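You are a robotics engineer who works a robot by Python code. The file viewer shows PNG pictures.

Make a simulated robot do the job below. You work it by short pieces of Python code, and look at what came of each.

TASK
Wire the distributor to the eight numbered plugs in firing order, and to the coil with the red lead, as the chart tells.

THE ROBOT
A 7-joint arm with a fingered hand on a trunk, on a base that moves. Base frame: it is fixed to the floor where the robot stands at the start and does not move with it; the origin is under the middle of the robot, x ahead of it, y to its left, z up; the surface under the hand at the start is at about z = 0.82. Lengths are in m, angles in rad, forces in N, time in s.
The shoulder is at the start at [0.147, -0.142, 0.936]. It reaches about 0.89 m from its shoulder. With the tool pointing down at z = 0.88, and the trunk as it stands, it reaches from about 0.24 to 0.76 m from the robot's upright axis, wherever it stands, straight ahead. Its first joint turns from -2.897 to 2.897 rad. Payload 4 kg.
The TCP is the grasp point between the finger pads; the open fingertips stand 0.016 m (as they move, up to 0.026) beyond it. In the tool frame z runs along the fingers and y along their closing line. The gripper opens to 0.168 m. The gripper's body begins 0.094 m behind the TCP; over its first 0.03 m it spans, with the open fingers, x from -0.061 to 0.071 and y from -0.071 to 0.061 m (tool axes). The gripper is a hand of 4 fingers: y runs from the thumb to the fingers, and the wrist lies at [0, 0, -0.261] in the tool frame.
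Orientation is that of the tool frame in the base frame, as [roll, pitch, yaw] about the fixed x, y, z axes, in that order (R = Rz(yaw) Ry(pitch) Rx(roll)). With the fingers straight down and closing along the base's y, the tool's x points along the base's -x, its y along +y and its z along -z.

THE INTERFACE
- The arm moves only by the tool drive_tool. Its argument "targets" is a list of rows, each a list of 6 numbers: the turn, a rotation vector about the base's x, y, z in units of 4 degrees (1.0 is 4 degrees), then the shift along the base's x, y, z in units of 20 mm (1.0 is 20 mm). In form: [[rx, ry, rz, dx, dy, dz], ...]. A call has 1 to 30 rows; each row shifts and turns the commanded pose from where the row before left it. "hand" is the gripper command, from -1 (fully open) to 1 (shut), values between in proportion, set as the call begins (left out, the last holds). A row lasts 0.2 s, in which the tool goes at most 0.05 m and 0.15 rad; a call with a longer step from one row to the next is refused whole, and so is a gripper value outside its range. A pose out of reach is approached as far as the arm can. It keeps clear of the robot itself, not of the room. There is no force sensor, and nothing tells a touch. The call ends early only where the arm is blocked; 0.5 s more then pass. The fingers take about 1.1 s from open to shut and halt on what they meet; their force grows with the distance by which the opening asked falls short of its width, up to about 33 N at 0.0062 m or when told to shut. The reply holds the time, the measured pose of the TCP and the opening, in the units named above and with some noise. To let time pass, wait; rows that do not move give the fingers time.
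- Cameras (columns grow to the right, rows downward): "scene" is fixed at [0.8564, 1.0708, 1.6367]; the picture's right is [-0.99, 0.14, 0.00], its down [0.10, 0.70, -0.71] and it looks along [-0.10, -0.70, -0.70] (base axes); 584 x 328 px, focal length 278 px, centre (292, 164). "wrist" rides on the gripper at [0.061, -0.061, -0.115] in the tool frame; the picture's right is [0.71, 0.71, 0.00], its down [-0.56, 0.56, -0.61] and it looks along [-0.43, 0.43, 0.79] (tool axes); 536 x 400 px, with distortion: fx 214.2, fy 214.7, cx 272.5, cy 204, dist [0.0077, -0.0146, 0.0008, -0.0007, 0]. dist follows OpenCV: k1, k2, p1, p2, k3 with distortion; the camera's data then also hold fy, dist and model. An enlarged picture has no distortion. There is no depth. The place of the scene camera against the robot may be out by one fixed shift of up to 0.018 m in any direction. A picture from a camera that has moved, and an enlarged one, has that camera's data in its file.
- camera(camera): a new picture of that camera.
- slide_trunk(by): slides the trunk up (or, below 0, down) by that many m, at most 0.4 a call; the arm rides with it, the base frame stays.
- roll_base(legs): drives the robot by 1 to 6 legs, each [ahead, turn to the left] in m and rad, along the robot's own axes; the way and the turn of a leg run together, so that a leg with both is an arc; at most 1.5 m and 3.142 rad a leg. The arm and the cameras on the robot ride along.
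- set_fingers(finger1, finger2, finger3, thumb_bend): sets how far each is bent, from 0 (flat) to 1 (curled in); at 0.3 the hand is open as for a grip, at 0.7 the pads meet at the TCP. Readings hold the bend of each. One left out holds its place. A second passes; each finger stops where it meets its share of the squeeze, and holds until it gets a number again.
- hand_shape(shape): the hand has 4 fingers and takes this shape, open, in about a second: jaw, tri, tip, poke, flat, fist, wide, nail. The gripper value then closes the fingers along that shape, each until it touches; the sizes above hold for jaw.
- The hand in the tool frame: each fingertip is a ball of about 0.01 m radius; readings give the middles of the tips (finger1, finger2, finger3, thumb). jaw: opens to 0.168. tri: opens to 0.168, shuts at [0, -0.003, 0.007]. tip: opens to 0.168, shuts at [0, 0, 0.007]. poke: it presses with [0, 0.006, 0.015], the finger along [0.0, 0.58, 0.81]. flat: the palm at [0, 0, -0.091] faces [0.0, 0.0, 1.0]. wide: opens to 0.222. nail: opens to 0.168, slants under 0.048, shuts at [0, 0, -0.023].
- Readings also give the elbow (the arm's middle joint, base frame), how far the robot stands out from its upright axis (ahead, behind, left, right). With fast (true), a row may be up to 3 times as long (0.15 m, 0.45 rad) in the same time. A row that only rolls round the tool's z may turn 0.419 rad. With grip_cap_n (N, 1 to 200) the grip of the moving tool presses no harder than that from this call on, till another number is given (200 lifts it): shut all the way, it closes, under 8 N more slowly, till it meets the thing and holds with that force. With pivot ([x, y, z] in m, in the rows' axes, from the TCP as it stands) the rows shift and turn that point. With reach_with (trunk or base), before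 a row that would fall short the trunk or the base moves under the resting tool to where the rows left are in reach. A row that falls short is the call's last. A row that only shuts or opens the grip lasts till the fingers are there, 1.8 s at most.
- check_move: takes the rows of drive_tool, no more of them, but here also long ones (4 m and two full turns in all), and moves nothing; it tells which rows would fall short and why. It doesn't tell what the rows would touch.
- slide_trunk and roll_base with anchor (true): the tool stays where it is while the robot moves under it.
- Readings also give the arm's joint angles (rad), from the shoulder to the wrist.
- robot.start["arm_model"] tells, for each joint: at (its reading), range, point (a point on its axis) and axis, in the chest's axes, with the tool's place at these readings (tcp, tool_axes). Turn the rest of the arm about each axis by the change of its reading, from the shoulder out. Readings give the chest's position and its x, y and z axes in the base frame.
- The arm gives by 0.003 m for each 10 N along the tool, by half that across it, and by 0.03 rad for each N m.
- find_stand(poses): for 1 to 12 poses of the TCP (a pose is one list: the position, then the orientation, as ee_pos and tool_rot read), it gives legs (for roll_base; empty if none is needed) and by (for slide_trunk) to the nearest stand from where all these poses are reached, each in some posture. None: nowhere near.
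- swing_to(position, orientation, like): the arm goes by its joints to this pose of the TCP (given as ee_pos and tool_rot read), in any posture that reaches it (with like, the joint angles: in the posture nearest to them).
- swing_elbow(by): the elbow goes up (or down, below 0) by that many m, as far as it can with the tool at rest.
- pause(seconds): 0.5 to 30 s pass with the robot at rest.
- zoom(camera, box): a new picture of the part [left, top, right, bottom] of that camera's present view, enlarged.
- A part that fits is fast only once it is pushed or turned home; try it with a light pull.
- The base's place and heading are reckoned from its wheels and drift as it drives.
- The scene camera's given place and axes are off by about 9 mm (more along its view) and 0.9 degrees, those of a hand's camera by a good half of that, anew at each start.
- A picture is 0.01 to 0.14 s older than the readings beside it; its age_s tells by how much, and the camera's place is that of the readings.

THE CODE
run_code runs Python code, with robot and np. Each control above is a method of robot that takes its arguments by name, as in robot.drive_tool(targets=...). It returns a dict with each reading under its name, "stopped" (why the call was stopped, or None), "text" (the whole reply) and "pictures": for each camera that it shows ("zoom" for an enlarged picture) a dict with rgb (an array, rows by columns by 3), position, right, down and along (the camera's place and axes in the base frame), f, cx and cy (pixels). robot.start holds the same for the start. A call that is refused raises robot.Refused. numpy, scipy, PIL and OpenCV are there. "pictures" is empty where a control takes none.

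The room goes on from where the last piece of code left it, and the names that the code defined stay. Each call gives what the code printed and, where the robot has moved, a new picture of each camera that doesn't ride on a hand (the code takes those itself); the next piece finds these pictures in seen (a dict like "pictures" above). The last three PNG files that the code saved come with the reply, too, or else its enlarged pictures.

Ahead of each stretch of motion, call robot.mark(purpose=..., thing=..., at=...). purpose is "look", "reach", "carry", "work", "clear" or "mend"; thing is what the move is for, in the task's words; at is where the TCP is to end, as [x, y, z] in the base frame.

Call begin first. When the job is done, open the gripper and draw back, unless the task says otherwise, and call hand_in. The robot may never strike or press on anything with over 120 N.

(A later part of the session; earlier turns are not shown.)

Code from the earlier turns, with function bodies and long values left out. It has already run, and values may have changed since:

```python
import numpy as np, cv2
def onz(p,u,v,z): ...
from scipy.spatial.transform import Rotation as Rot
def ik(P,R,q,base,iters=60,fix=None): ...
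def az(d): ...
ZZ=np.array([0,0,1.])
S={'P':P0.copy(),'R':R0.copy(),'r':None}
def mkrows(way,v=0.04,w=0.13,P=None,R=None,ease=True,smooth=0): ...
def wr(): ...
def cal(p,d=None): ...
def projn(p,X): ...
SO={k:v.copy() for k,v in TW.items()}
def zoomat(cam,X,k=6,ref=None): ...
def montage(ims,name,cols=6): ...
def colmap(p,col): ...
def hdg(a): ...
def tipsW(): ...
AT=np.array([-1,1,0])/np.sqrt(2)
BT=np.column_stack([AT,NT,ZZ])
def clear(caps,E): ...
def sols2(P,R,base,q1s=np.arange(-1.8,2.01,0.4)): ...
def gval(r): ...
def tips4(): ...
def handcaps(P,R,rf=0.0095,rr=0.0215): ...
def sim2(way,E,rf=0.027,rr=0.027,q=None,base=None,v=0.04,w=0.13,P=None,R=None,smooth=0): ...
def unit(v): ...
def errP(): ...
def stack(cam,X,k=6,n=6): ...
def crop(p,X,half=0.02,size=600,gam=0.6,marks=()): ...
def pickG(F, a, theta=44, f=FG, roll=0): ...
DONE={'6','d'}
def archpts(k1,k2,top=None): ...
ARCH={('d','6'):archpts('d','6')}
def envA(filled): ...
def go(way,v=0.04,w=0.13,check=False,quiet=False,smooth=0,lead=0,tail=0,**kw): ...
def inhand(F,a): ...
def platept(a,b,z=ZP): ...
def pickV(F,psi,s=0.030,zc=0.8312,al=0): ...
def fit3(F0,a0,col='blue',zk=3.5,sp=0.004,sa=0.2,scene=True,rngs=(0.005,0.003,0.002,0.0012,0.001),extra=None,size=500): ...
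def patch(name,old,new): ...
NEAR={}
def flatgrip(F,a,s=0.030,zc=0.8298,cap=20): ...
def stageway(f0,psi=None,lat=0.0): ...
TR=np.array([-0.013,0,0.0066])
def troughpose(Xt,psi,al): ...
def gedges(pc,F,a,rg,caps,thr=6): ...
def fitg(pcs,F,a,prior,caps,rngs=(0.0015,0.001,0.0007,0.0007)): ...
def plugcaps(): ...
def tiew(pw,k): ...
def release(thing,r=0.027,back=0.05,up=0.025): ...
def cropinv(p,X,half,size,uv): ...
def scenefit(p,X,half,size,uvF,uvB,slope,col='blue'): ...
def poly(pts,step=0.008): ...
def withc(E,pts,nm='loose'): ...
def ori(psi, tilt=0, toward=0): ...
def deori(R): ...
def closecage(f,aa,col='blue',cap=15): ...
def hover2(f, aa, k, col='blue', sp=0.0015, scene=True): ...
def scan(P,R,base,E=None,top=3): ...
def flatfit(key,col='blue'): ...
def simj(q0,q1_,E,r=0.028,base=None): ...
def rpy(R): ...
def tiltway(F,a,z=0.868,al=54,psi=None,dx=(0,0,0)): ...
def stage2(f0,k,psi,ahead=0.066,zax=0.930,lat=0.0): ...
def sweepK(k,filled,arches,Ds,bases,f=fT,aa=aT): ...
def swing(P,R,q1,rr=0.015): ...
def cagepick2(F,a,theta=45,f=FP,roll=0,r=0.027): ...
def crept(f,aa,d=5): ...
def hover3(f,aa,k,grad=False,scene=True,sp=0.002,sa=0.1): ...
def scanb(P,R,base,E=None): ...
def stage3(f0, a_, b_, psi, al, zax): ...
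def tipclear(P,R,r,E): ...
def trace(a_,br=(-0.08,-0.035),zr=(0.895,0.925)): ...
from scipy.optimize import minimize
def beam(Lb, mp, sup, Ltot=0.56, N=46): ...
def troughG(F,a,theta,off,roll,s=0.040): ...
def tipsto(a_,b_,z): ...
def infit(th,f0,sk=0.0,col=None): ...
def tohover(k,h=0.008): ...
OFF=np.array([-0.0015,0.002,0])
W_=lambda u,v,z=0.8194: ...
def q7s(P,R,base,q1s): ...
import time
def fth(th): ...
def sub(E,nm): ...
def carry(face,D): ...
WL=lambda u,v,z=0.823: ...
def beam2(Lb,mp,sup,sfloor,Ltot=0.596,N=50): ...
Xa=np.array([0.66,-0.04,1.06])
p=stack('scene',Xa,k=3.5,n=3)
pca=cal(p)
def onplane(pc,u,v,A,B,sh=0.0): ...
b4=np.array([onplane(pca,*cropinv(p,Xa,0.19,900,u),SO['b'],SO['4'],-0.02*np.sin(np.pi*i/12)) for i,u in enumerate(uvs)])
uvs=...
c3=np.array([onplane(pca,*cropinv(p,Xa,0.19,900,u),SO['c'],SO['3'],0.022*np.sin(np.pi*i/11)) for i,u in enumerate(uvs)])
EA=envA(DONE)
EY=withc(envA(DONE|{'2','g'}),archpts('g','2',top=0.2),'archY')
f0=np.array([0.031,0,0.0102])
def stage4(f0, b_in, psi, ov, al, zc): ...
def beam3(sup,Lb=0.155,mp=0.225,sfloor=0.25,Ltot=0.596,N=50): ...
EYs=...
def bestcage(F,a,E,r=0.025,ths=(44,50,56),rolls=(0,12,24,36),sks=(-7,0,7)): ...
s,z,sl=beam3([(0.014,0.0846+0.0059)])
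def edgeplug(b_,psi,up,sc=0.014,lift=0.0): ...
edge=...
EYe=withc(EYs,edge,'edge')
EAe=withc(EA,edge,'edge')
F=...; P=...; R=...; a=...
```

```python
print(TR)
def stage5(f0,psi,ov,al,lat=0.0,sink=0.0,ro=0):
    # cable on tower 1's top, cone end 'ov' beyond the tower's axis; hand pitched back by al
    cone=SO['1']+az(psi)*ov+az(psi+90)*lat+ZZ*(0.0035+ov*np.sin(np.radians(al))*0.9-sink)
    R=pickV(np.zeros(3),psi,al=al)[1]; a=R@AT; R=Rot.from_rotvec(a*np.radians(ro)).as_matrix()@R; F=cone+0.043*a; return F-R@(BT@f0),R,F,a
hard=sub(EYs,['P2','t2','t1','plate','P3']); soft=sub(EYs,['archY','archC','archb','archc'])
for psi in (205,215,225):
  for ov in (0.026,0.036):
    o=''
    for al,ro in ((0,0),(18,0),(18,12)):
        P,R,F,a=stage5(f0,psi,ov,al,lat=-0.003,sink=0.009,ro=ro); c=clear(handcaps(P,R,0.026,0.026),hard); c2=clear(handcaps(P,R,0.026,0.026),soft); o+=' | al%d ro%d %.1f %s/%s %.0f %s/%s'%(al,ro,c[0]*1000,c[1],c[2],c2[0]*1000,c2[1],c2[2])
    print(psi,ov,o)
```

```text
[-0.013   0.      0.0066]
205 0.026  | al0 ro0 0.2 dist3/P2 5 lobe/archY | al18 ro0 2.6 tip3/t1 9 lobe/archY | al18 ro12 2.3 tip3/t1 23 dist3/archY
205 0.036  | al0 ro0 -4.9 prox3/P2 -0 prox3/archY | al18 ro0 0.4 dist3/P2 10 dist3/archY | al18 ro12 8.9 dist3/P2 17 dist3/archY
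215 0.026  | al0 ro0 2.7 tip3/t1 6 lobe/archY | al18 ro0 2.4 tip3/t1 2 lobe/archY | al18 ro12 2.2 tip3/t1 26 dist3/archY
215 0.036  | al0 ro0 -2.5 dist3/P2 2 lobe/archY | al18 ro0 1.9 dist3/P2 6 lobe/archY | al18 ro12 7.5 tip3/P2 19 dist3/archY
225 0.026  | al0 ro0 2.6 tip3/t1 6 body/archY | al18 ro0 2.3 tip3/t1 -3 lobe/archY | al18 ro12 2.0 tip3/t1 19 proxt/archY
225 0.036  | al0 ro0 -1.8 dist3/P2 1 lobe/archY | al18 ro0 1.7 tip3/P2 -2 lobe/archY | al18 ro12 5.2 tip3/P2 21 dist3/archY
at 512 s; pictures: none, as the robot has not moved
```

```python
for psi in (208,218,228):
  for b_in in (-0.015,0.005):
   for ov in (0.04,0.05,0.06):
    w=(b_in+0.058)/np.sin(np.radians(282-psi))
    s,z,sl=beam3([(0.043+ov,0.0846),(0.043+ov+w,0.0846)]); t=np.radians(sl[0]); a=az(psi)*np.cos(t)+ZZ*np.sin(t); cone=platept(-0.035,b_in)+az(psi)*(w+ov*0.97); cone[2]=0.8227+z[1]
    o=bestcage(cone+0.043*a,a,EYs,sks=(0,),ths=(44,50,55),rolls=(0,10,20)); 
    R=pickV(np.zeros(3),psi,al=8)[1]; c0=cone+[0,0,0.01]; P=c0+0.043*(R@AT)-R@(BT@f0); c=clear(handcaps(P,R,0.028,0.028),EYs)
    print(psi,b_in,ov,'slope %.0f'%sl[0],np.round(cone,3),o[0],[x for x in o if x[1]<=50 and x[2]<=10][0],'flat %.0f %s/%s'%(c[0]*1000,c[1],c[2]))
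```

```text
208 -0.015 0.04 slope -12 [0.632 0.123 0.901] (5.3, 55, 20, 0, 'tip3', 'plate') (-1.5, 50, 10, 0, 'dist3', 'plate') flat 9 tip3/plate
208 -0.015 0.05 slope -15 [0.623 0.119 0.897] (11.2, 55, 20, 0, 'dist3', 'plate') (3.7, 50, 10, 0, 'dist3', 'plate') flat 4 cam/archC
208 -0.015 0.06 slope -19 [0.615 0.114 0.893] (17.9, 55, 20, 0, 'dist3', 'plate') (8.8, 50, 10, 0, 'dist3', 'plate') flat -5 cam/archC
208 0.005 0.04 slope -14 [0.633 0.118 0.899] (5.4, 55, 20, 0, 'dist3', 'plate') (-0.8, 50, 10, 0, 'dist3', 'plate') flat 8 tip3/plate
208 0.005 0.05 slope -18 [0.625 0.113 0.895] (11.3, 55, 20, 0, 'dist3', 'plate') (3.0, 50, 10, 0, 'dist3', 'plate') flat 1 cam/archC
208 0.005 0.06 slope -21 [0.616 0.109 0.89 ] (17.6, 55, 20, 0, 'dist3', 'plate') (8.8, 50, 10, 0, 'dist3', 'plate') flat -8 cam/archC
218 -0.015 0.04 slope -12 [0.637 0.109 0.9  ] (0.3, 55, 20, 0, 'tip3', 'plate') (-5.2, 50, 10, 0, 'dist3', 'plate') flat 4 tip3/plate
218 -0.015 0.05 slope -16 [0.63  0.103 0.897] (6.6, 55, 20, 0, 'dist3', 'plate') (-0.3, 50, 10, 0, 'dist3', 'plate') flat 8 cam/archC
218 -0.015 0.06 slope -19 [0.622 0.097 0.892] (12.3, 55, 20, 0, 'dist3', 'plate') (3.5, 50, 10, 0, 'dist3', 'plate') flat 5 cam/archC
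218 0.005 0.04 slope -15 [0.639 0.1   0.899] (-0.0, 55, 20, 0, 'tip3', 'plate') (-5.8, 50, 10, 0, 'dist3', 'plate') flat 3 tip3/plate
218 0.005 0.05 slope -18 [0.632 0.094 0.894] (6.3, 55, 20, 0, 'dist3', 'plate') (-0.8, 50, 10, 0, 'dist3', 'plate') flat 8 tip3/plate
218 0.005 0.06 slope -22 [0.624 0.088 0.889] (8.7, 50, 20, 0, 'dist3', 'plate') (3.1, 50, 10, 0, 'dist3', 'plate') flat 9 cam/archC
228 -0.015 0.04 slope -13 [0.644 0.094 0.9  ] (-4.3, 55, 20, 0, 'tip3', 'plate') (-8.5, 44, 10, 0, 'dist3', 'plate') flat -1 tip3/plate
228 -0.015 0.05 slope -16 [0.638 0.087 0.896] (1.4, 55, 20, 0, 'tip3', 'plate') (-4.4, 50, 10, 0, 'dist3', 'plate') flat 3 tip3/plate
228 -0.015 0.06 slope -20 [0.631 0.08  0.891] (2.9, 50, 20, 0, 'dist3', 'plate') (-2.1, 50, 10, 0, 'dist3', 'plate') flat 6 tip3/plate
228 0.005 0.04 slope -16 [0.647 0.08  0.898] (-4.2, 55, 20, 0, 'tip3', 'plate') (-6.0, 44, 10, 0, 'dist3', 'plate') flat -1 tip3/plate
228 0.005 0.05 slope -19 [0.641 0.073 0.894] (0.6, 55, 20, 0, 'dist3', 'plate') (-6.5, 50, 10, 0, 'dist3', 'plate') flat 1 tip3/plate
228 0.005 0.06 slope -23 [0.634 0.066 0.888] (1.2, 50, 20, 0, 'prox1', 'coil') (-1.9, 50, 10, 0, 'dist3', 'plate') flat 5 tip3/plate
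at 512 s; pictures: none, as the robot has not moved
```

```python
FE,aE=NEAR['E']; Pk,Rk=pickV(FE+OFF,hdg(aE),s=0.029,zc=0.8288); Pp=Pk+[0,0,0.045]
qb=sols2(Pp,Rk,S['base'],[-0.7])[0]; o=simj(S['q'],qb,EA,r=0.025); print(np.round(qb,2),np.round(o[::4],3).tolist())
robot.mark(purpose='reach',thing='next blue lead, near plug',at=list(map(float,Pk)))
swing(Pp,Rk,-0.7,rr=0.025); time.sleep(0.2)
F,a,ims=fit3(FE+OFF,aE,col='blue',scene=False,extra=lambda F,a:np.r_[(F[2]-0.8277)/0.0007,a[2]/0.01]); montage(ims+[cv2.resize(wr()['rgb'],None,fx=1.25,fy=1.25)],'m.png',2)
```

```text
arm (0.019, 'link1', 'Pcoil') hand (0.054, 'prox2', 'archc')
[-0.7   0.55  0.81  1.3   0.    1.03 -2.46] [[0.871, 0.07, 0.992], [0.88, 0.089, 0.975], [0.887, 0.108, 0.958], [0.891, 0.127, 0.94], [0.893, 0.145, 0.92], [0.893, 0.162, 0.901], [0.891, 0.178, 0.88]]
arm (0.019, 'link1', 'Pcoil') hand (0.054, 'prox2', 'archc')
t 517.8 pos [0.8921 0.1789 0.8798] err mm [ 1.2  0.4 -0.5] deg [-0.05 -0.08  0.06] q [-0.66  0.5   0.8   1.33  0.    1.01 -2.45] base [ 0.2308 -0.0019  0.005   1.1045] bend [0.64, 0.64, 0.63, 0.64]
F [0.8961 0.1491 0.8271] heading 284.9 slope -0.5 cone z 0.8268 [(97, 0.02)]
at 518 s; pictures: scene, m.png
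```

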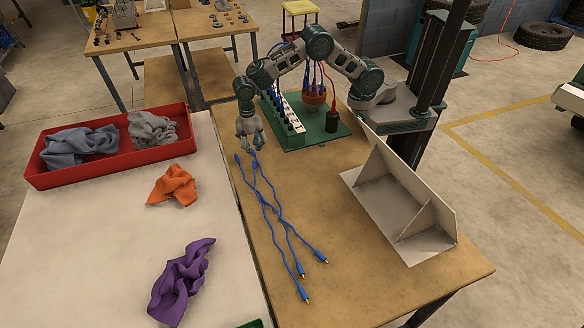

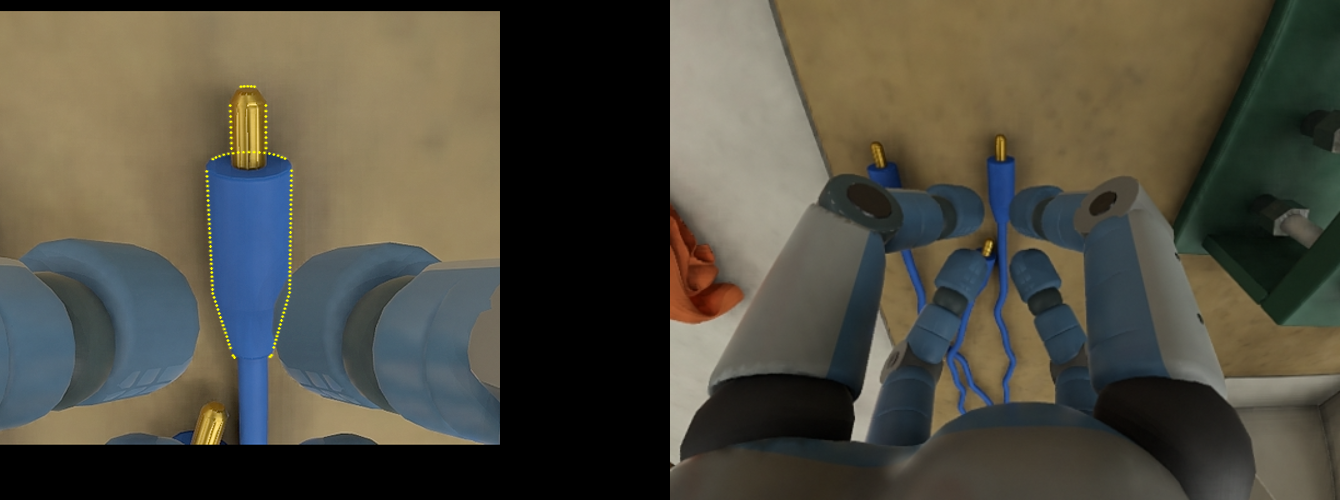

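```python
FEw,aEw=np.array([F[0],F[1],0.8277]),az(hdg(a)); OFF[:]=[-0.0025,0,0]
Pk,Rk=pickV(FEw,hdg(aEw),s=0.028,zc=0.8288); f0=np.array([0.029,0,0.0102])
def RV(psi,al): return pickV(np.zeros(3),psi,al=al)[1]
Ps,Rs,Fs,cone,w=stage4(f0,-0.005,212,0.057,15,0.909); Ps=Ps+OFF; print(Ps,cone,w)
wS=[(Pk+[0.002,-0.008,0.016],Rk,0.012),(np.array([0.905,0.095,0.925]),RV(283,12),0.04),(np.array([0.912,0.02,0.975]),RV(272,16),0.04),(np.array([0.86,0.10,0.985]),RV(246,18),0.04),(np.array([0.76,0.135,0.98]),RV(222,18),0.04),(Ps+[0.035,0.018,0.04],RV(213,17),0.035),(Ps,Rs,0.016)]
q0=ik(Pk,Rk,S['q'],S['base'])[0]
q=sim2(wS,EAe,0.021,0.016,q=q0,P=Pk,R=Rk,smooth=1)
sim2(wS[:4],EAe,0.021,0.016,q=q0,P=Pk,R=Rk,smooth=1)
a=az(212)*np.cos(np.radians(20))-ZZ*np.sin(np.radians(20)); c_=cone*[1,1,0]+[0,0,0.891]
P,R=pickG(c_+0.043*a,a,50,f=fth(50),roll=12); print(deori(R),clear(handcaps(P,R,0.027,0.027),EAe),scanb(P,R,S['base'])); sim2([(P,R,0.01)],EAe,q=q,P=Ps,R=Rs)
```

```text
[0.6076 0.0989 0.9225] [0.6193 0.1047 0.909 ] 0.056401421941223356
rows 15 unreached 5 margin 0.00 skel 0.165 arm (0.019, 'link1', 'Pcoil') hand (0.0045, 'cam', 'archC', array([0.608, 0.099, 0.922])) q [-2.23  2.06  1.09  0.74  1.47  1.47 -2.63]
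rows 8 unreached 4 margin 0.07 skel 0.222 arm (0.019, 'link1', 'Pcoil') hand (0.0717, 'prox1', 'archc', array([0.872, 0.082, 0.983])) q [-0.43  0.05  0.76  1.12  1.17  1.34 -2.69]
(np.float64(205.9), np.float64(22.5), np.float64(236.6)) (0.006199254820819488, 'dist3', 'plate') -1.8:m0.71 sk165 c105 | -1.4:m0.53 sk177 c117 | -1.0:m0.27 sk187 c94 | -0.6:m0.12 sk198 c38 | -0.2:m0.14 sk203 c21 | 0.2:m0.32 sk203 c34 | 0.6:m0.61 sk203 c41 | 1.0:m0.48 sk203 c90 | 1.4:m0.03 sk153 c84
rows 2 unreached 0 margin 0.00 skel 0.116 arm (0.076, 'fore', 'chart') hand (0.0062, 'dist3', 'plate', array([0.609, 0.1  , 0.896])) q [-2.24  1.98  1.17  0.73  1.47  1.32 -2.39]
at 518 s; pictures: none, as the robot has not moved
```

```python
for w_ in wS[1:]:
    print(np.round(w_[0],3),deori(w_[1]),scanb(w_[0],w_[1],S['base']))
def simq(way,q,P,R,smooth=1,every=2):
    rows,pp,RR=mkrows(way,0.02,0.065,P=P,R=R,smooth=smooth*4)
    for i,(P,R) in enumerate(zip(pp[1:],RR[1:].as_matrix())):
        q,ok=ik(P,R,q,S['base'])
        if i%every==0 or not ok: print(np.round(P,3),ok,np.round(q,2))
simq(wS,q0,Pk,Rk)
go([(Pk,Rk,0.02)]+wS,check=True,smooth=1)
```

```text
[0.905 0.095 0.925] (np.float64(283.0), np.float64(12.0), np.float64(283.0)) -1.0:m0.45 sk171 c80 | -0.6:m0.96 sk230 c38 | -0.2:m0.97 sk279 c21 | 0.2:m0.88 sk323 c33
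[0.912 0.02  0.975] (np.float64(272.0), np.float64(16.0), np.float64(272.0)) -0.6:m0.26 sk224 c38 | -0.2:m0.69 sk284 c21 | 0.2:m0.42 sk326 c24
[0.86  0.1   0.985] (np.float64(246.0), np.float64(18.0), np.float64(246.0)) 
[0.76  0.135 0.98 ] (np.float64(222.0), np.float64(18.0), np.float64(222.0)) -1.0:m0.03 sk183 c94 | -0.6:m0.67 sk236 c38 | -0.2:m0.65 sk285 c21 | 0.2:m0.58 sk311 c34
[0.643 0.117 0.962] (np.float64(213.0), np.float64(17.0), np.float64(213.0)) -1.8:m0.63 sk214 c112 | -1.4:m0.78 sk239 c110 | -1.0:m0.51 sk221 c94 | -0.6:m0.33 sk240 c38 | -0.2:m0.32 sk240 c21 | 0.2:m0.46 sk240 c34 | 0.6:m0.73 sk240 c41 | 1.0:m0.61 sk240 c73
[0.608 0.099 0.922] (np.float64(212.0), np.float64(15.0), np.float64(212.0)) -1.8:m0.55 sk223 c86 | -1.4:m0.56 sk232 c86 | -1.0:m0.28 sk221 c85 | -0.6:m0.10 sk236 c38 | -0.2:m0.08 sk236 c21 | 0.2:m0.22 sk236 c34 | 0.6:m0.47 sk236 c41 | 1.0:m0.61 sk236 c61 | 1.4:m0.27 sk236 c60 | 1.8:m0.05 sk236 c29
[0.89  0.169 0.845] True [-0.65  0.51  0.86  1.35 -0.    0.93 -2.47]
[0.896 0.144 0.875] True [-0.64  0.5   0.8   1.35  0.11  0.98 -2.55]
[0.903 0.103 0.914] True [-0.62  0.45  0.74  1.33  0.37  1.03 -2.73]
[0.907 0.06  0.948] True [-0.55  0.39  0.73  1.25  0.57  1.11 -2.84]
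[0.905 0.038 0.97 ] True [-0.48  0.3   0.75  1.16  0.79  1.18 -2.93]
[0.894 0.048 0.978] True [-0.44  0.2   0.77  1.09  0.98  1.24 -2.93]
[0.88  0.069 0.981] False [-0.29 -0.08  0.82  1.01  1.24  1.31 -2.95]
[0.872 0.08  0.982] False [-0.3  -0.08  0.81  1.03  1.25  1.33 -2.88]
[0.864 0.09  0.983] False [-0.31 -0.09  0.8   1.06  1.25  1.34 -2.8 ]
[0.853 0.098 0.984] False [-0.32 -0.1   0.78  1.09  1.25  1.36 -2.72]
[0.84  0.106 0.984] False [-0.32 -0.11  0.76  1.13  1.25  1.38 -2.64]
[0.811 0.117 0.983] True [-0.64  0.29  0.82  1.03  1.47  1.4  -2.82]
[0.779 0.126 0.981] True [-0.89  0.6   0.82  1.04  1.47  1.41 -2.75]
[0.734 0.128 0.976] True [-1.21  0.98  0.84  1.02  1.47  1.43 -2.71]
[0.678 0.121 0.966] True [-1.58  1.42  0.89  0.97  1.47  1.44 -2.68]
[0.636 0.112 0.949] True [-1.91  1.76  0.96  0.88  1.47  1.46 -2.65]
[0.615 0.103 0.931] True [-2.14  1.98  1.05  0.78  1.47  1.47 -2.64]
24 would fall short: row 13 (row 13: the arm can't take that pose from this posture; short by 0.017 m and 0.087 rad; another posture of the arm reaches the last pose; with reach_with the robot looks for a place from which the rows are in reach)
fingertips at the last pose, as now bent (base frame): [[0.585, 0.103, 0.92], [0.611, 0.119, 0.913], [0.628, 0.093, 0.912], [0.601, 0.076, 0.92]]
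at 518 s; pictures: scene
```

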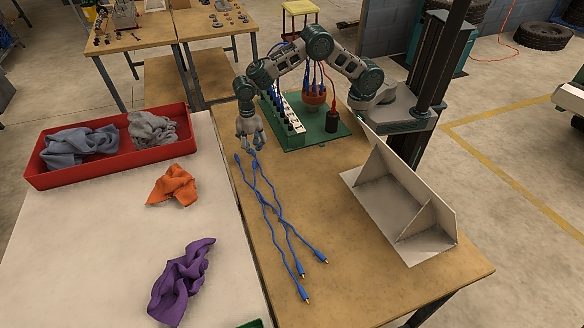

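```python
wS=[(Pk+[0.002,-0.008,0.016],Rk,0.012),(np.array([0.902,0.095,0.92]),RV(283,4),0.04),(np.array([0.905,0.015,0.965]),RV(274,4),0.04),(np.array([0.85,0.11,0.975]),RV(248,3),0.04),(np.array([0.76,0.14,0.978]),RV(224,8),0.04),(Ps+[0.04,0.022,0.04],RV(213,16),0.035),(Ps,Rs,0.016)]
q=sim2(wS,EAe,0.021,0.016,q=q0,P=Pk,R=Rk,smooth=1); sim2(wS[:5],EAe,0.021,0.016,q=q0,P=Pk,R=Rk,smooth=1)
simq(wS,q0,Pk,Rk,every=3)
go([(Pk,Rk,0.02)]+wS,check=True,smooth=1)
```

```text
rows 14 unreached 0 margin 0.35 skel 0.221 arm (0.03, 'link1', 'Pcoil') hand (0.0045, 'cam', 'archC', array([0.608, 0.099, 0.922])) q [-1.11  1.1   0.17  2.22  0.24  0.97 -1.51]
rows 11 unreached 0 margin 0.36 skel 0.221 arm (0.03, 'link1', 'Pcoil') hand (0.0203, 'cam', 'archc', array([0.818, 0.12 , 0.976])) q [-0.93  0.81  0.37  1.68  0.23  1.19 -1.64]
[0.89  0.168 0.846] True [-0.65  0.51  0.86  1.36 -0.    0.93 -2.47]
[0.898 0.11  0.902] True [-0.6   0.52  0.74  1.36  0.1   1.04 -2.6 ]
[0.9   0.041 0.955] True [-0.52  0.55  0.65  1.31  0.18  1.17 -2.61]
[0.882 0.054 0.969] True [-0.58  0.6   0.6   1.35  0.17  1.19 -2.41]
[0.858 0.093 0.973] True [-0.68  0.66  0.54  1.42  0.14  1.19 -2.15]
[0.825 0.117 0.976] True [-0.78  0.71  0.48  1.52  0.17  1.19 -1.94]
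[0.785 0.131 0.977] True [-0.88  0.78  0.41  1.62  0.21  1.19 -1.76]
[0.724 0.133 0.973] True [-0.98  0.86  0.31  1.79  0.26  1.18 -1.61]
[0.652 0.119 0.956] True [-1.07  0.97  0.23  2.    0.3   1.14 -1.52]
[0.615 0.103 0.93 ] True [-1.11  1.08  0.18  2.18  0.25  1.01 -1.51]
24 every row is in reach
fingertips at the last pose, as now bent (base frame): [[0.585, 0.103, 0.92], [0.611, 0.119, 0.913], [0.628, 0.092, 0.911], [0.601, 0.076, 0.92]]
at 518 s; pictures: scene
```

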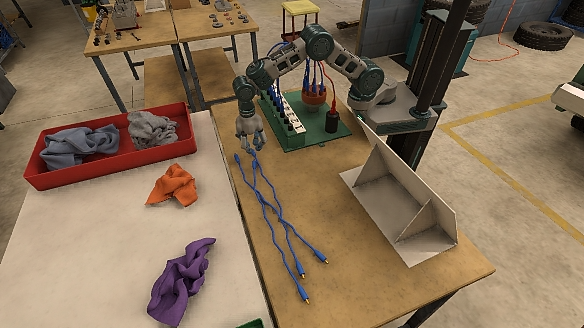

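```python
def flatgrip(F,a,s=0.030,zc=0.8288,cap=20,r=0.0275):
    Pk,Rk=pickV(F,hdg(a),s=s,zc=zc); e=errP()*[0.6,0.6,1]+[0,0,0.001]; c=clear(handcaps(Pk,Rk,0.029,0.029),EA)
    if c[0]<0.002: raise RuntimeError('tight %s'%(c,))
    go([(Pk-e+[0,0,0.012],Rk,0.016),(Pk-e,Rk,0.007)],quiet=True,hand=gval(r)); print('resid',np.round((S['Pm']-Pk)*1000,1),tips4())
    dz=np.clip(0.8293-np.mean([x[2] for x in tipsW()]),-0.003,-0.0005)
    go([(S['P']+[0,0,dz],Rk,0.003)],hand=1.0,grip_cap_n=cap,tail=4,quiet=True); print(tips4())
    f,aa=inhand(F,a); f[0]+=0.001; f[1]=0; f[2]=0.0102; return f
f0=flatgrip(FEw,aEw,s=0.0285,r=0.027); print(f0)
f,aa,ims=infit(90,f0); montage(ims,'m.png',1)
```

```text
resid [0.4 0.1 2.7] r [25.8 26.1 25.8 26.6] z [6.  6.9 6.9 6.4] lat [ 0.2 -0.1 -0.1  0.4] zW [0.8319 0.831  0.8312 0.8317]
r [16.9 17.3 16.2 15.2] z [3.  4.9 4.8 2.3] lat [ 0.   0.1 -0.4  0.3] zW [0.8326 0.8308 0.831  0.8334]
[0.0306 0.     0.0102]
face [29.7  0.4  6.3] theta 95.8 skew -1.0 [(42, 0.06)] F [0.8972 0.1492 0.8299] hdg 285.6 up 5.6
front s 17.8 off -5.5 lat 11.2; rear s 41.0 off -5.6 lat 12.0;
at 520 s; pictures: scene, m.png
```

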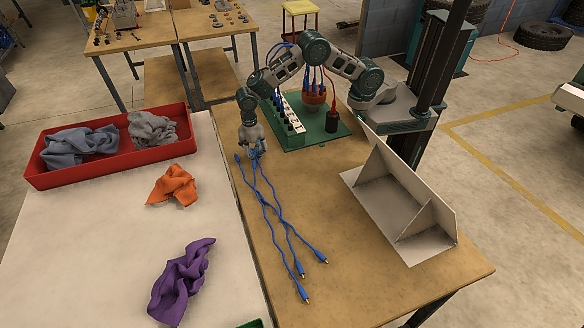

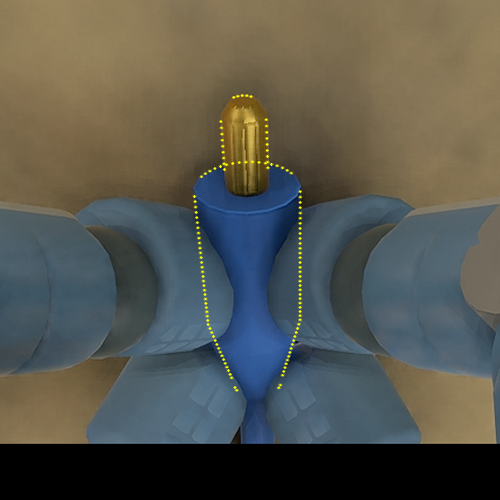

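```python
ps=stack('scene',FEw,n=4); pc=cal(ps)
im=crop(ps,FEw-0.025*aEw+[0.003,0,0.005],half=0.04,size=700,gam=0.7)
pw=zoomat('wrist',FEw-0.02*aEw,k=4); im2=crop(pw,FEw-0.018*aEw,half=0.03,size=700,gam=0.7)
montage([im,im2],'m.png',2); print(S['r']['bend'],S['r']['fingertips'],errP())
```

```text
[0.68, 0.67, 0.68, 0.65] [[0.0169, 0.0, 0.003], [0.0001, 0.0173, 0.0049], [-0.0162, -0.0004, 0.0048], [0.0003, -0.0152, 0.0023]] [0.0001 0.0012 0.003 ]
at 520 s; pictures: m.png
```

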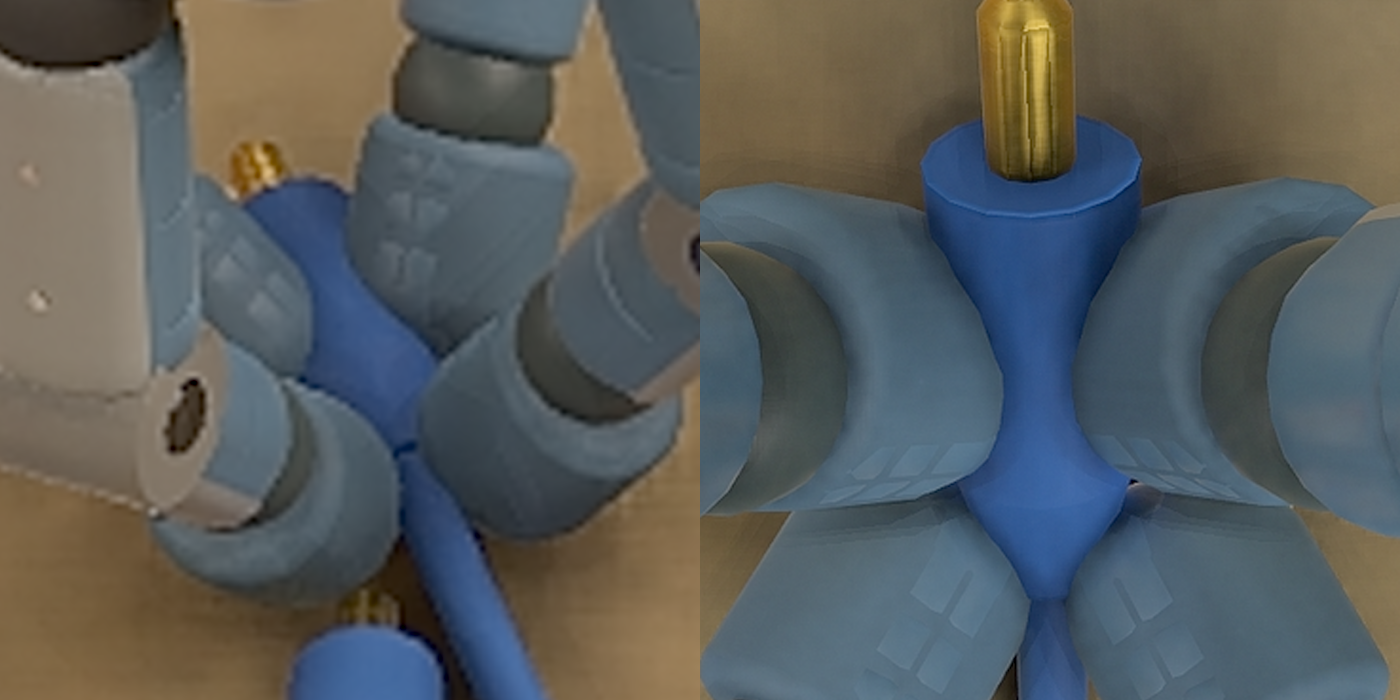

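```python
robot.mark(purpose='mend',thing='next blue lead, near plug',at=list(map(float,S['Pm'])))
go([(S['P']+[0,0,-0.0005],S['R'],0.002)],hand=gval(0.0275),tail=3,quiet=True); print(np.round(errP()*1000,1),tips4())
f,aa,ims=infit(90,f0); montage(ims,'m.png',1)
```

```text
[ 1.9 -0.1  1.6] r [19.8 17.  17.5 22.2] z [2.5 2.2 3.1 3.8] lat [ 0.1 -0.1  0.2  0.3] zW [0.8313 0.8315 0.8307 0.8301]
face [28.4 -0.6  7.1] theta 92.0 skew -0.4 [(42, 0.08)] F [0.8972 0.1495 0.8283] hdg 285.1 up 2.2
front s 13.4 off -4.4 lat 14.8; rear s 40.6 off -5.9 lat 12.1;
at 522 s; pictures: scene, m.png
```

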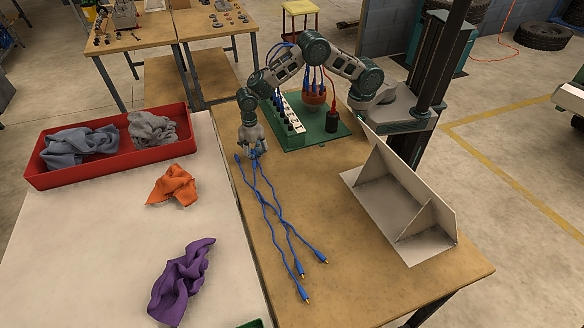

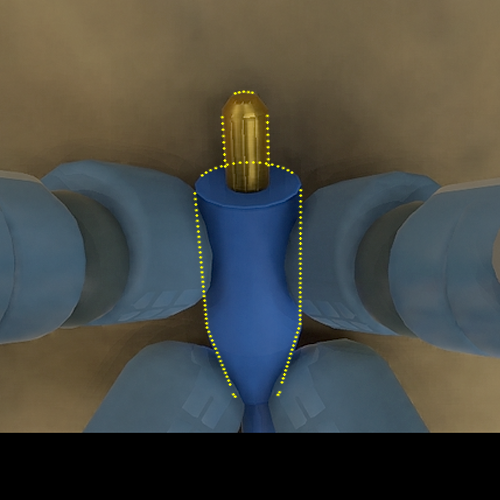

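```python
P1=S['P'].copy(); P1[2]=0.8378
go([(P1,S['R'],0.004)],hand=gval(0.0275),tail=2,quiet=True); print(np.round(S['Pm'],4),np.round(errP()*1000,1),tips4())
```

```text
[0.8879 0.1772 0.8364] [-0.2  0.8 -1.4] r [23.1 22.5 23.3 25.2] z [6.  6.3 6.1 6.4] lat [ 0.1  0.5  0.5 -0.3] zW [0.8304 0.8301 0.8303 0.83  ]
at 523 s; pictures: scene
```

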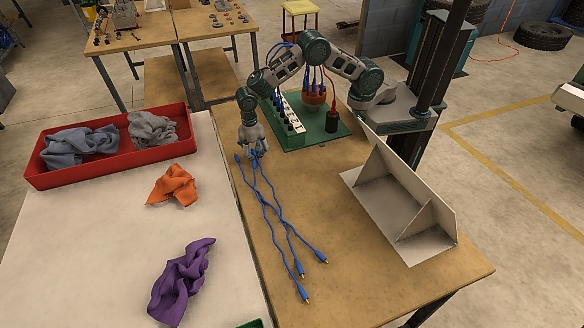

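```python
go([(S['P']+[0,0,0.0002],S['R'],0.002)],hand=1.0,grip_cap_n=15,tail=3,quiet=True); print(np.round(S['Pm'],4),np.round(errP()*1000,1),tips4())
f,aa,ims=infit(90,f0); montage(ims,'m.png',1)
```

```text
[0.888  0.1768 0.8361] [-0.1  0.4 -1.9] r [20.3 16.  17.6 22.5] z [4.7 2.7 4.  5.1] lat [-0.1  0.5 -0.4 -0.1] zW [0.8314 0.8334 0.8321 0.831 ]
face [28.7 -0.2  8.5] theta 92.4 skew -0.0 [(44, 0.1)] F [0.8957 0.1479 0.8288] hdg 284.6 up 2.4
front s 13.4 off -4.2 lat 15.1; rear s 40.0 off -6.9 lat 12.2;
at 525 s; pictures: scene, m.png
```

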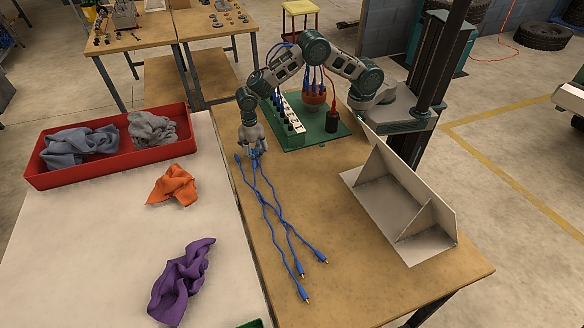

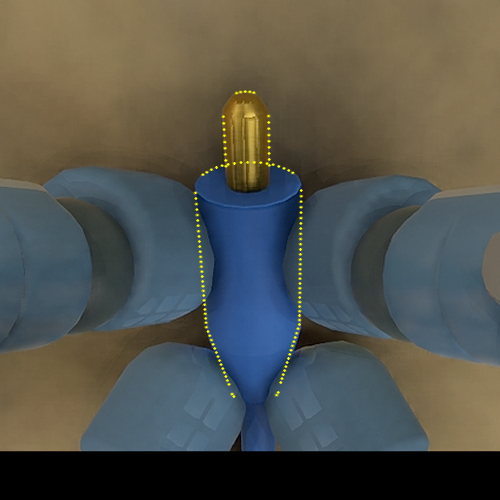

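```python
f0=np.array([0.029,0,0.0095])
Ps,Rs,Fs,cone,w=stage4(f0,-0.005,212,0.057,18,0.910); Ps=Ps+OFF
wS=[(S['P']+[0.002,-0.008,0.018],S['R'],0.012)]+wS[1:5]+[(Ps+[0.04,0.022,0.04],RV(213,17),0.035),(Ps,Rs,0.016)]
robot.mark(purpose='carry',thing='blue lead, near plug, over the plate for a regrip',at=list(map(float,Ps)))
go(wS[:1],quiet=True); print(tips4())
rr_=[np.hypot(*t[:2]) for t in S['r']['fingertips']]
if (rr_[0]+rr_[3])/2>0.0195:
    go(wS[1:6],smooth=1); print(tips4())
time.sleep(0.2)
Xs=np.array([0.78,0.3,0.88]); pS=stack('scene',Xs,k=2,n=2)
montage([crop(pS,Xs,half=0.3,size=900,gam=0.8),cv2.resize(wr()['rgb'],None,fx=1.4,fy=1.4)],'m.png',2)
```

```text
r [20.3 16.  17.6 22.5] z [4.7 2.7 4.  5.1] lat [-0.1  0.5 -0.4 -0.1] zW [0.851  0.853  0.8517 0.8506]
t 529.0 pos [0.6487 0.1204 0.9628] err mm [ 0.7 -0.8 -0.6] deg [ 0.18 -0.29  0.25] q [-1.04  0.91  0.21  2.02  0.32  1.17 -1.52] base [ 0.233  -0.0005  0.0051  1.1056] bend [0.66, 0.68, 0.67, 0.63]
r [20.3 16.  17.6 22.5] z [4.7 2.7 4.  5.1] lat [-0.1  0.5 -0.4 -0.1] zW [0.9624 0.9571 0.9555 0.9625]
at 529 s; pictures: scene, m.png
```

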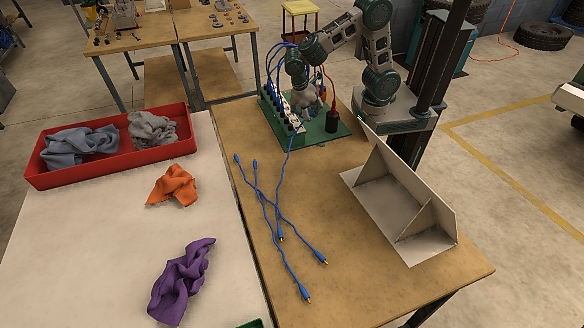

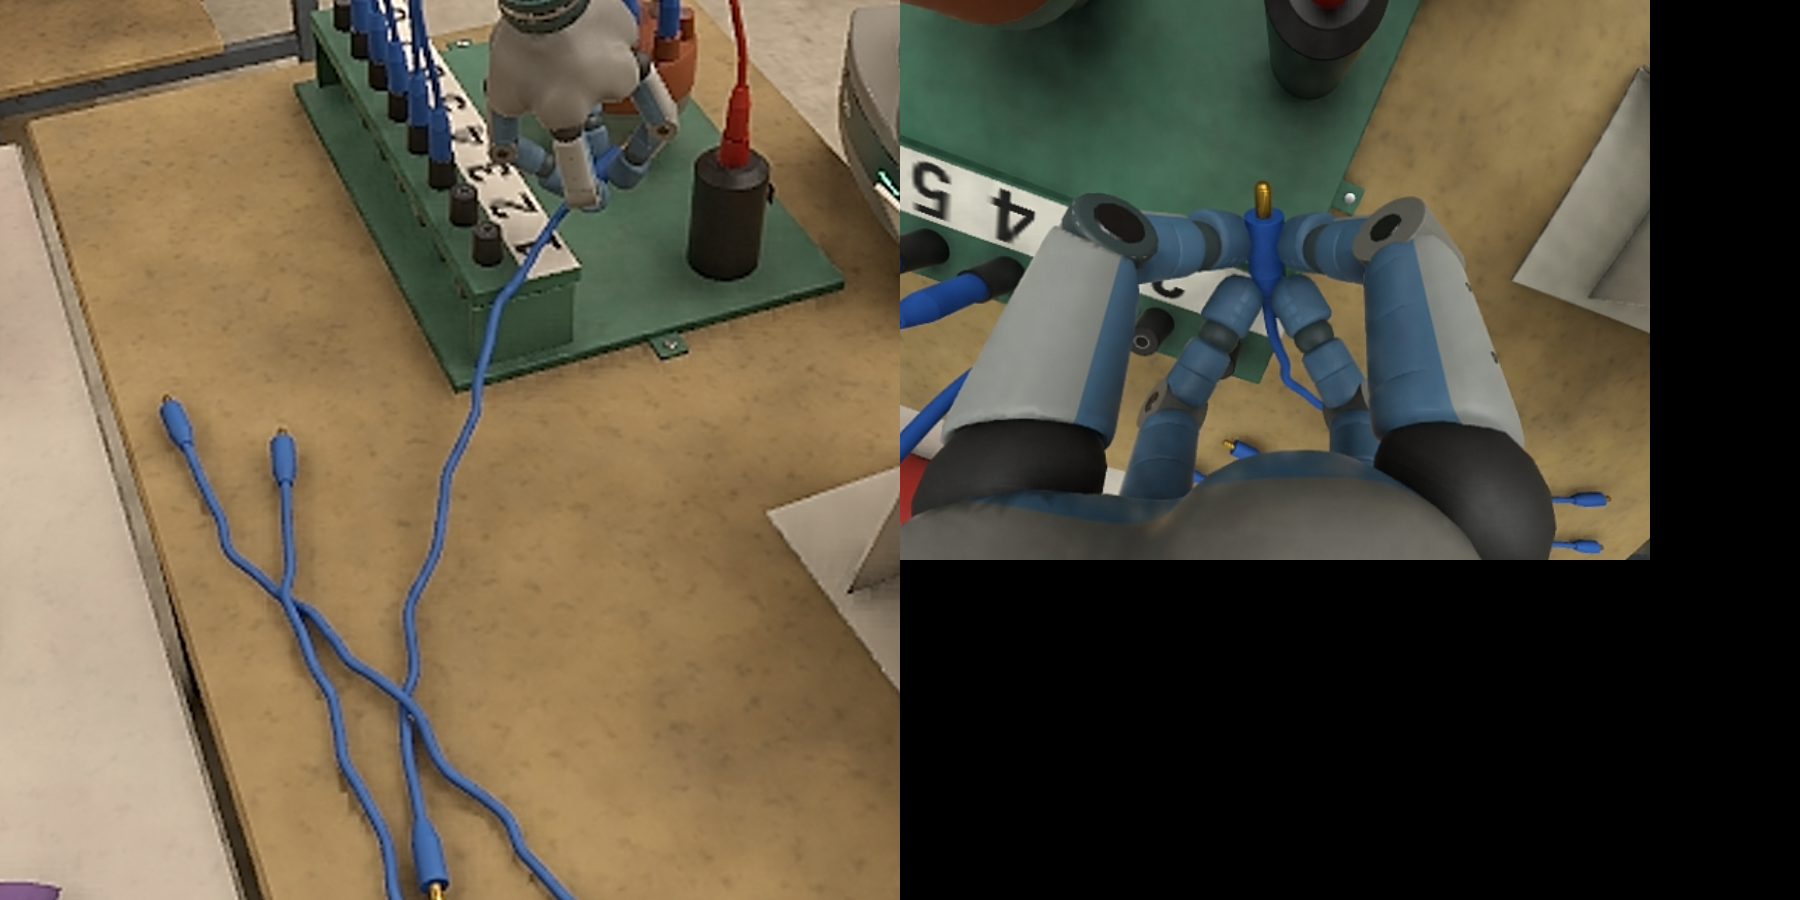

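```python
Xq=np.array([0.71,0.18,0.92]); ps=stack('scene',Xq,k=5,n=3); pcs_=cal(ps); pw=wr(); pcw=cal(pw)
pz=zoomat('wrist',Xq,k=3); pcz=cal(pz)
Mw=colmap(pcz,'blue'); 
im=crop(ps,Xq,half=0.1,size=800,gam=0.8)
im2=cv2.resize(pz['rgb'],None,fx=1.5,fy=1.5,interpolation=cv2.INTER_CUBIC); montage([im,im2],'m.png',2)
pcS=cal(pS); WS=lambda u,v,z=0.823: onz(pcS,*cropinv(pS,Xs,0.3,900,(u,v)),z)
print([np.round(WS(*u),3).tolist() for u in [(422,818),(407,720),(410,610),(435,560),(448,470),(475,410)]])
```

```text
[[0.831, 0.542, 0.823], [0.832, 0.471, 0.823], [0.82, 0.385, 0.823], [0.798, 0.345, 0.823], [0.779, 0.263, 0.823], [0.751, 0.205, 0.823]]
at 529 s; pictures: m.png
```

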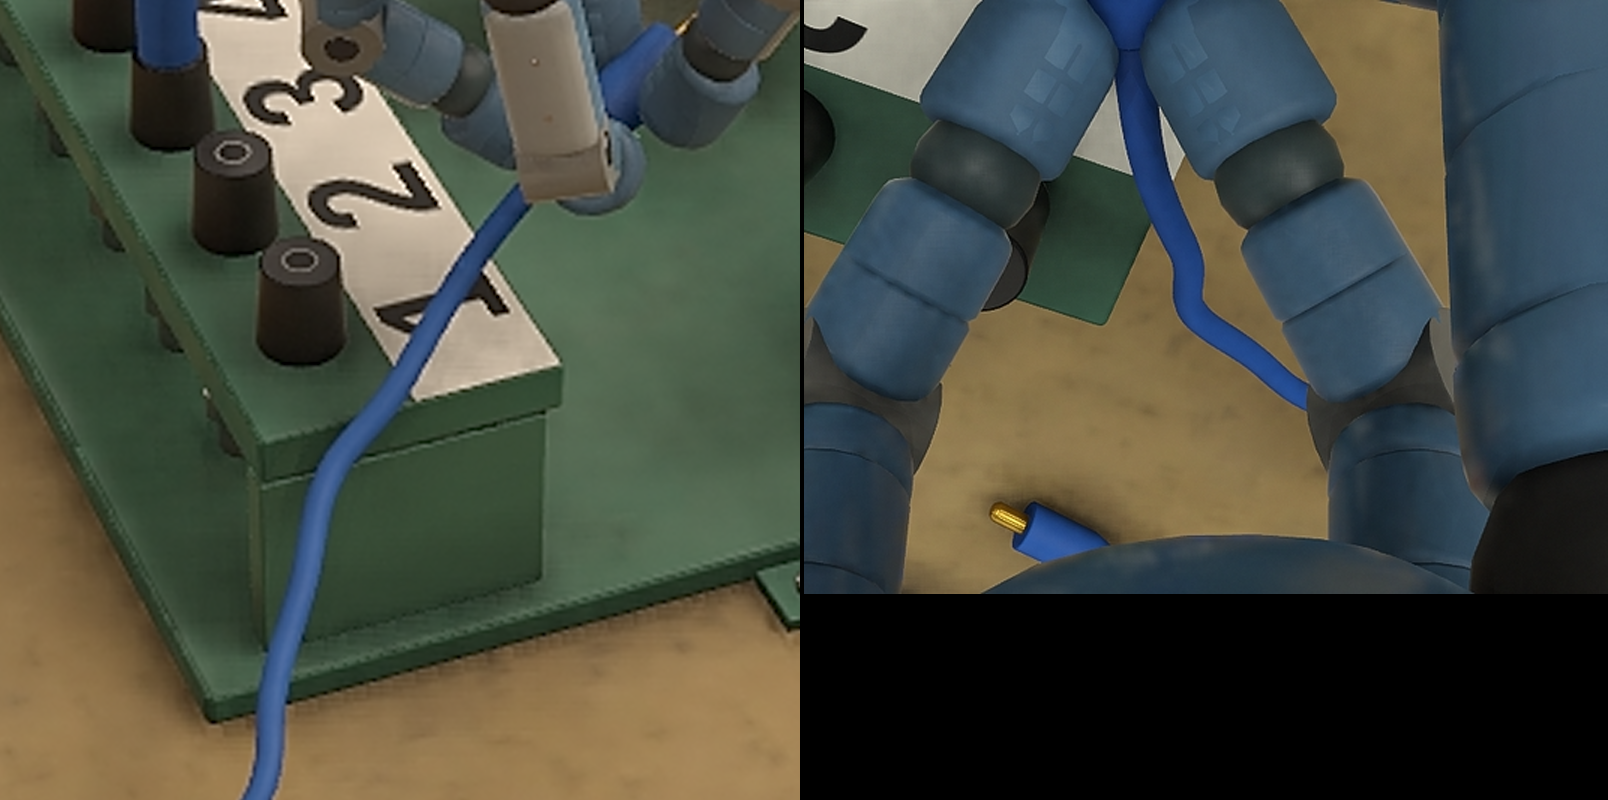

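```python
wcur=(np.array([(1130,50),(1140,130),(1160,200),(1187,260),(1190,305),(1215,332),(1260,362),(1305,397)],float)-[804,0])/1.5
def cable3d(pcs_,suv,pcw,wcur,zs=np.arange(0.82,1.0,0.0005)):
    wc=np.array([np.interp(np.linspace(0,len(wcur)-1,200),np.arange(len(wcur)),wcur[:,k]) for k in range(2)]).T; out=[]
    for u,v in suv:
        Xs_=np.array([onz(pcs_,u,v,z) for z in zs]); uv=projn(pcw,Xs_+OFF); d=np.linalg.norm(uv[:,None]-wc[None],axis=2).min(1); i=d.argmin(); out.append(np.r_[Xs_[i],d[i]])
    return np.array(out)
suv=[cropinv(ps,Xq,0.1,800,u) for u in [(520,200),(465,275),(420,350),(390,400),(335,460),(315,520),(295,610),(272,690)]]
c3d=cable3d(pcs_,suv,pcz,wcur); print(np.round(c3d,3))
B=S['Rm']@BT; cone_now=S['Pm']+B@(f0-[0.043,0,0])-OFF; print(cone_now)
pts=np.r_[[cone_now],c3d[:,:3]]; d=-np.diff(pts,axis=0); print([(round(hdg(x)),round(np.degrees(np.arcsin(x[2]/np.linalg.norm(x))))) for x in d])
print(platept(-0.035,-0.058),platept(-0.035,0.024))
```

```text
[[0.672 0.137 0.945 0.322]
 [0.689 0.153 0.935 0.488]
 [0.703 0.168 0.925 0.407]
 [0.714 0.19  0.928 0.382]
 [0.727 0.184 0.906 6.421]
 [0.734 0.191 0.893 0.77 ]
 [0.74  0.195 0.867 0.399]
 [0.746 0.194 0.839 0.154]]
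[0.6601 0.1263 0.9497]
[(223, 14), (222, 24), (227, 26), (243, -7), (157, 57), (227, 54), (212, 74), (168, 77)]
[0.6636 0.1538 0.904 ] [0.7438 0.1708 0.904 ]
at 529 s; pictures: none, as the robot has not moved
```

```python
Ps,Rs,Fs,cone,w=stage4(f0,-0.006,216,0.057,17,0.910); Ps=Ps+OFF; print(cone,Ps)
wO=[(np.array([0.622,0.028,0.958]),RV(232,30),0.035),(Ps+[0.002,-0.004,0.028],RV(217,20),0.025),(Ps,Rs,0.012)]
q=sim2(wO,EAe,0.021,0.016); simq(wO,S['q'],S['P'],S['R'],smooth=0,every=3); go(wO,check=True)
```

```text
[0.6223 0.0976 0.91  ] [0.6112 0.0914 0.9232]
rows 7 unreached 0 margin 0.33 skel 0.219 arm (0.079, 'link1', 'Pcoil') hand (0.0084, 'cam', 'archC', array([0.611, 0.091, 0.923])) q [-1.04  1.    0.17  2.24  0.29  0.97 -1.58]
[0.646 0.114 0.963] True [-1.03  0.9   0.21  2.03  0.37  1.17 -1.57]
[0.634 0.071 0.96 ] True [-0.96  0.8   0.21  2.09  0.58  1.12 -1.87]
[0.622 0.028 0.958] True [-0.9   0.74  0.22  2.16  0.73  1.04 -2.11]
[0.617 0.064 0.954] True [-0.97  0.85  0.18  2.16  0.55  1.09 -1.86]
[0.612 0.089 0.94 ] True [-1.03  0.96  0.15  2.2   0.35  1.05 -1.63]
9 every row is in reach
fingertips at the last pose, as now bent (base frame): [[0.591, 0.094, 0.922], [0.612, 0.106, 0.917], [0.626, 0.088, 0.916], [0.607, 0.069, 0.923]]
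at 529 s; pictures: scene
```

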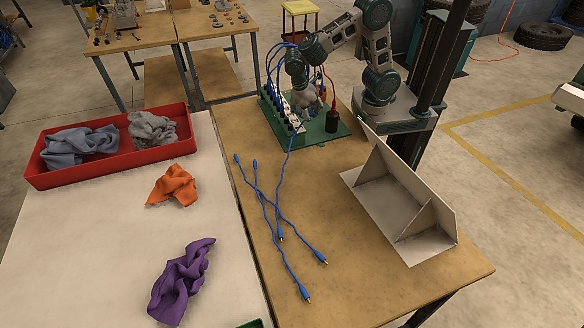

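```python
go(wO); print(tips4()[:48]); time.sleep(0.2)
Xq=np.array([0.69,0.15,0.91]); ps=stack('scene',Xq,k=5,n=3); pcs_=cal(ps); pz=zoomat('wrist',Xq,k=2.5); pcz=cal(pz)
montage([crop(ps,Xq,half=0.1,size=700,gam=0.8),cv2.resize(pz['rgb'],None,fx=1.2,fy=1.2,interpolation=cv2.INTER_CUBIC),crop(stack('scene',Xs,k=2,n=1),Xs,half=0.3,size=700,gam=0.8)],'m.png',2)
```

```text
t 531.2 pos [0.6121 0.0911 0.9222] err mm [ 0.9 -0.3 -1. ] deg [-0.09 -0.29 -0.  ] q [-1.04  1.    0.17  2.23  0.29  0.96 -1.58] base [ 0.2329 -0.0003  0.005   1.1051] bend [0.66, 0.68, 0.68, 0.63]
r [20.3 16.  17.6 22.5] z [4.7 2.7 4.  5.1] lat
at 531 s; pictures: scene, m.png
```

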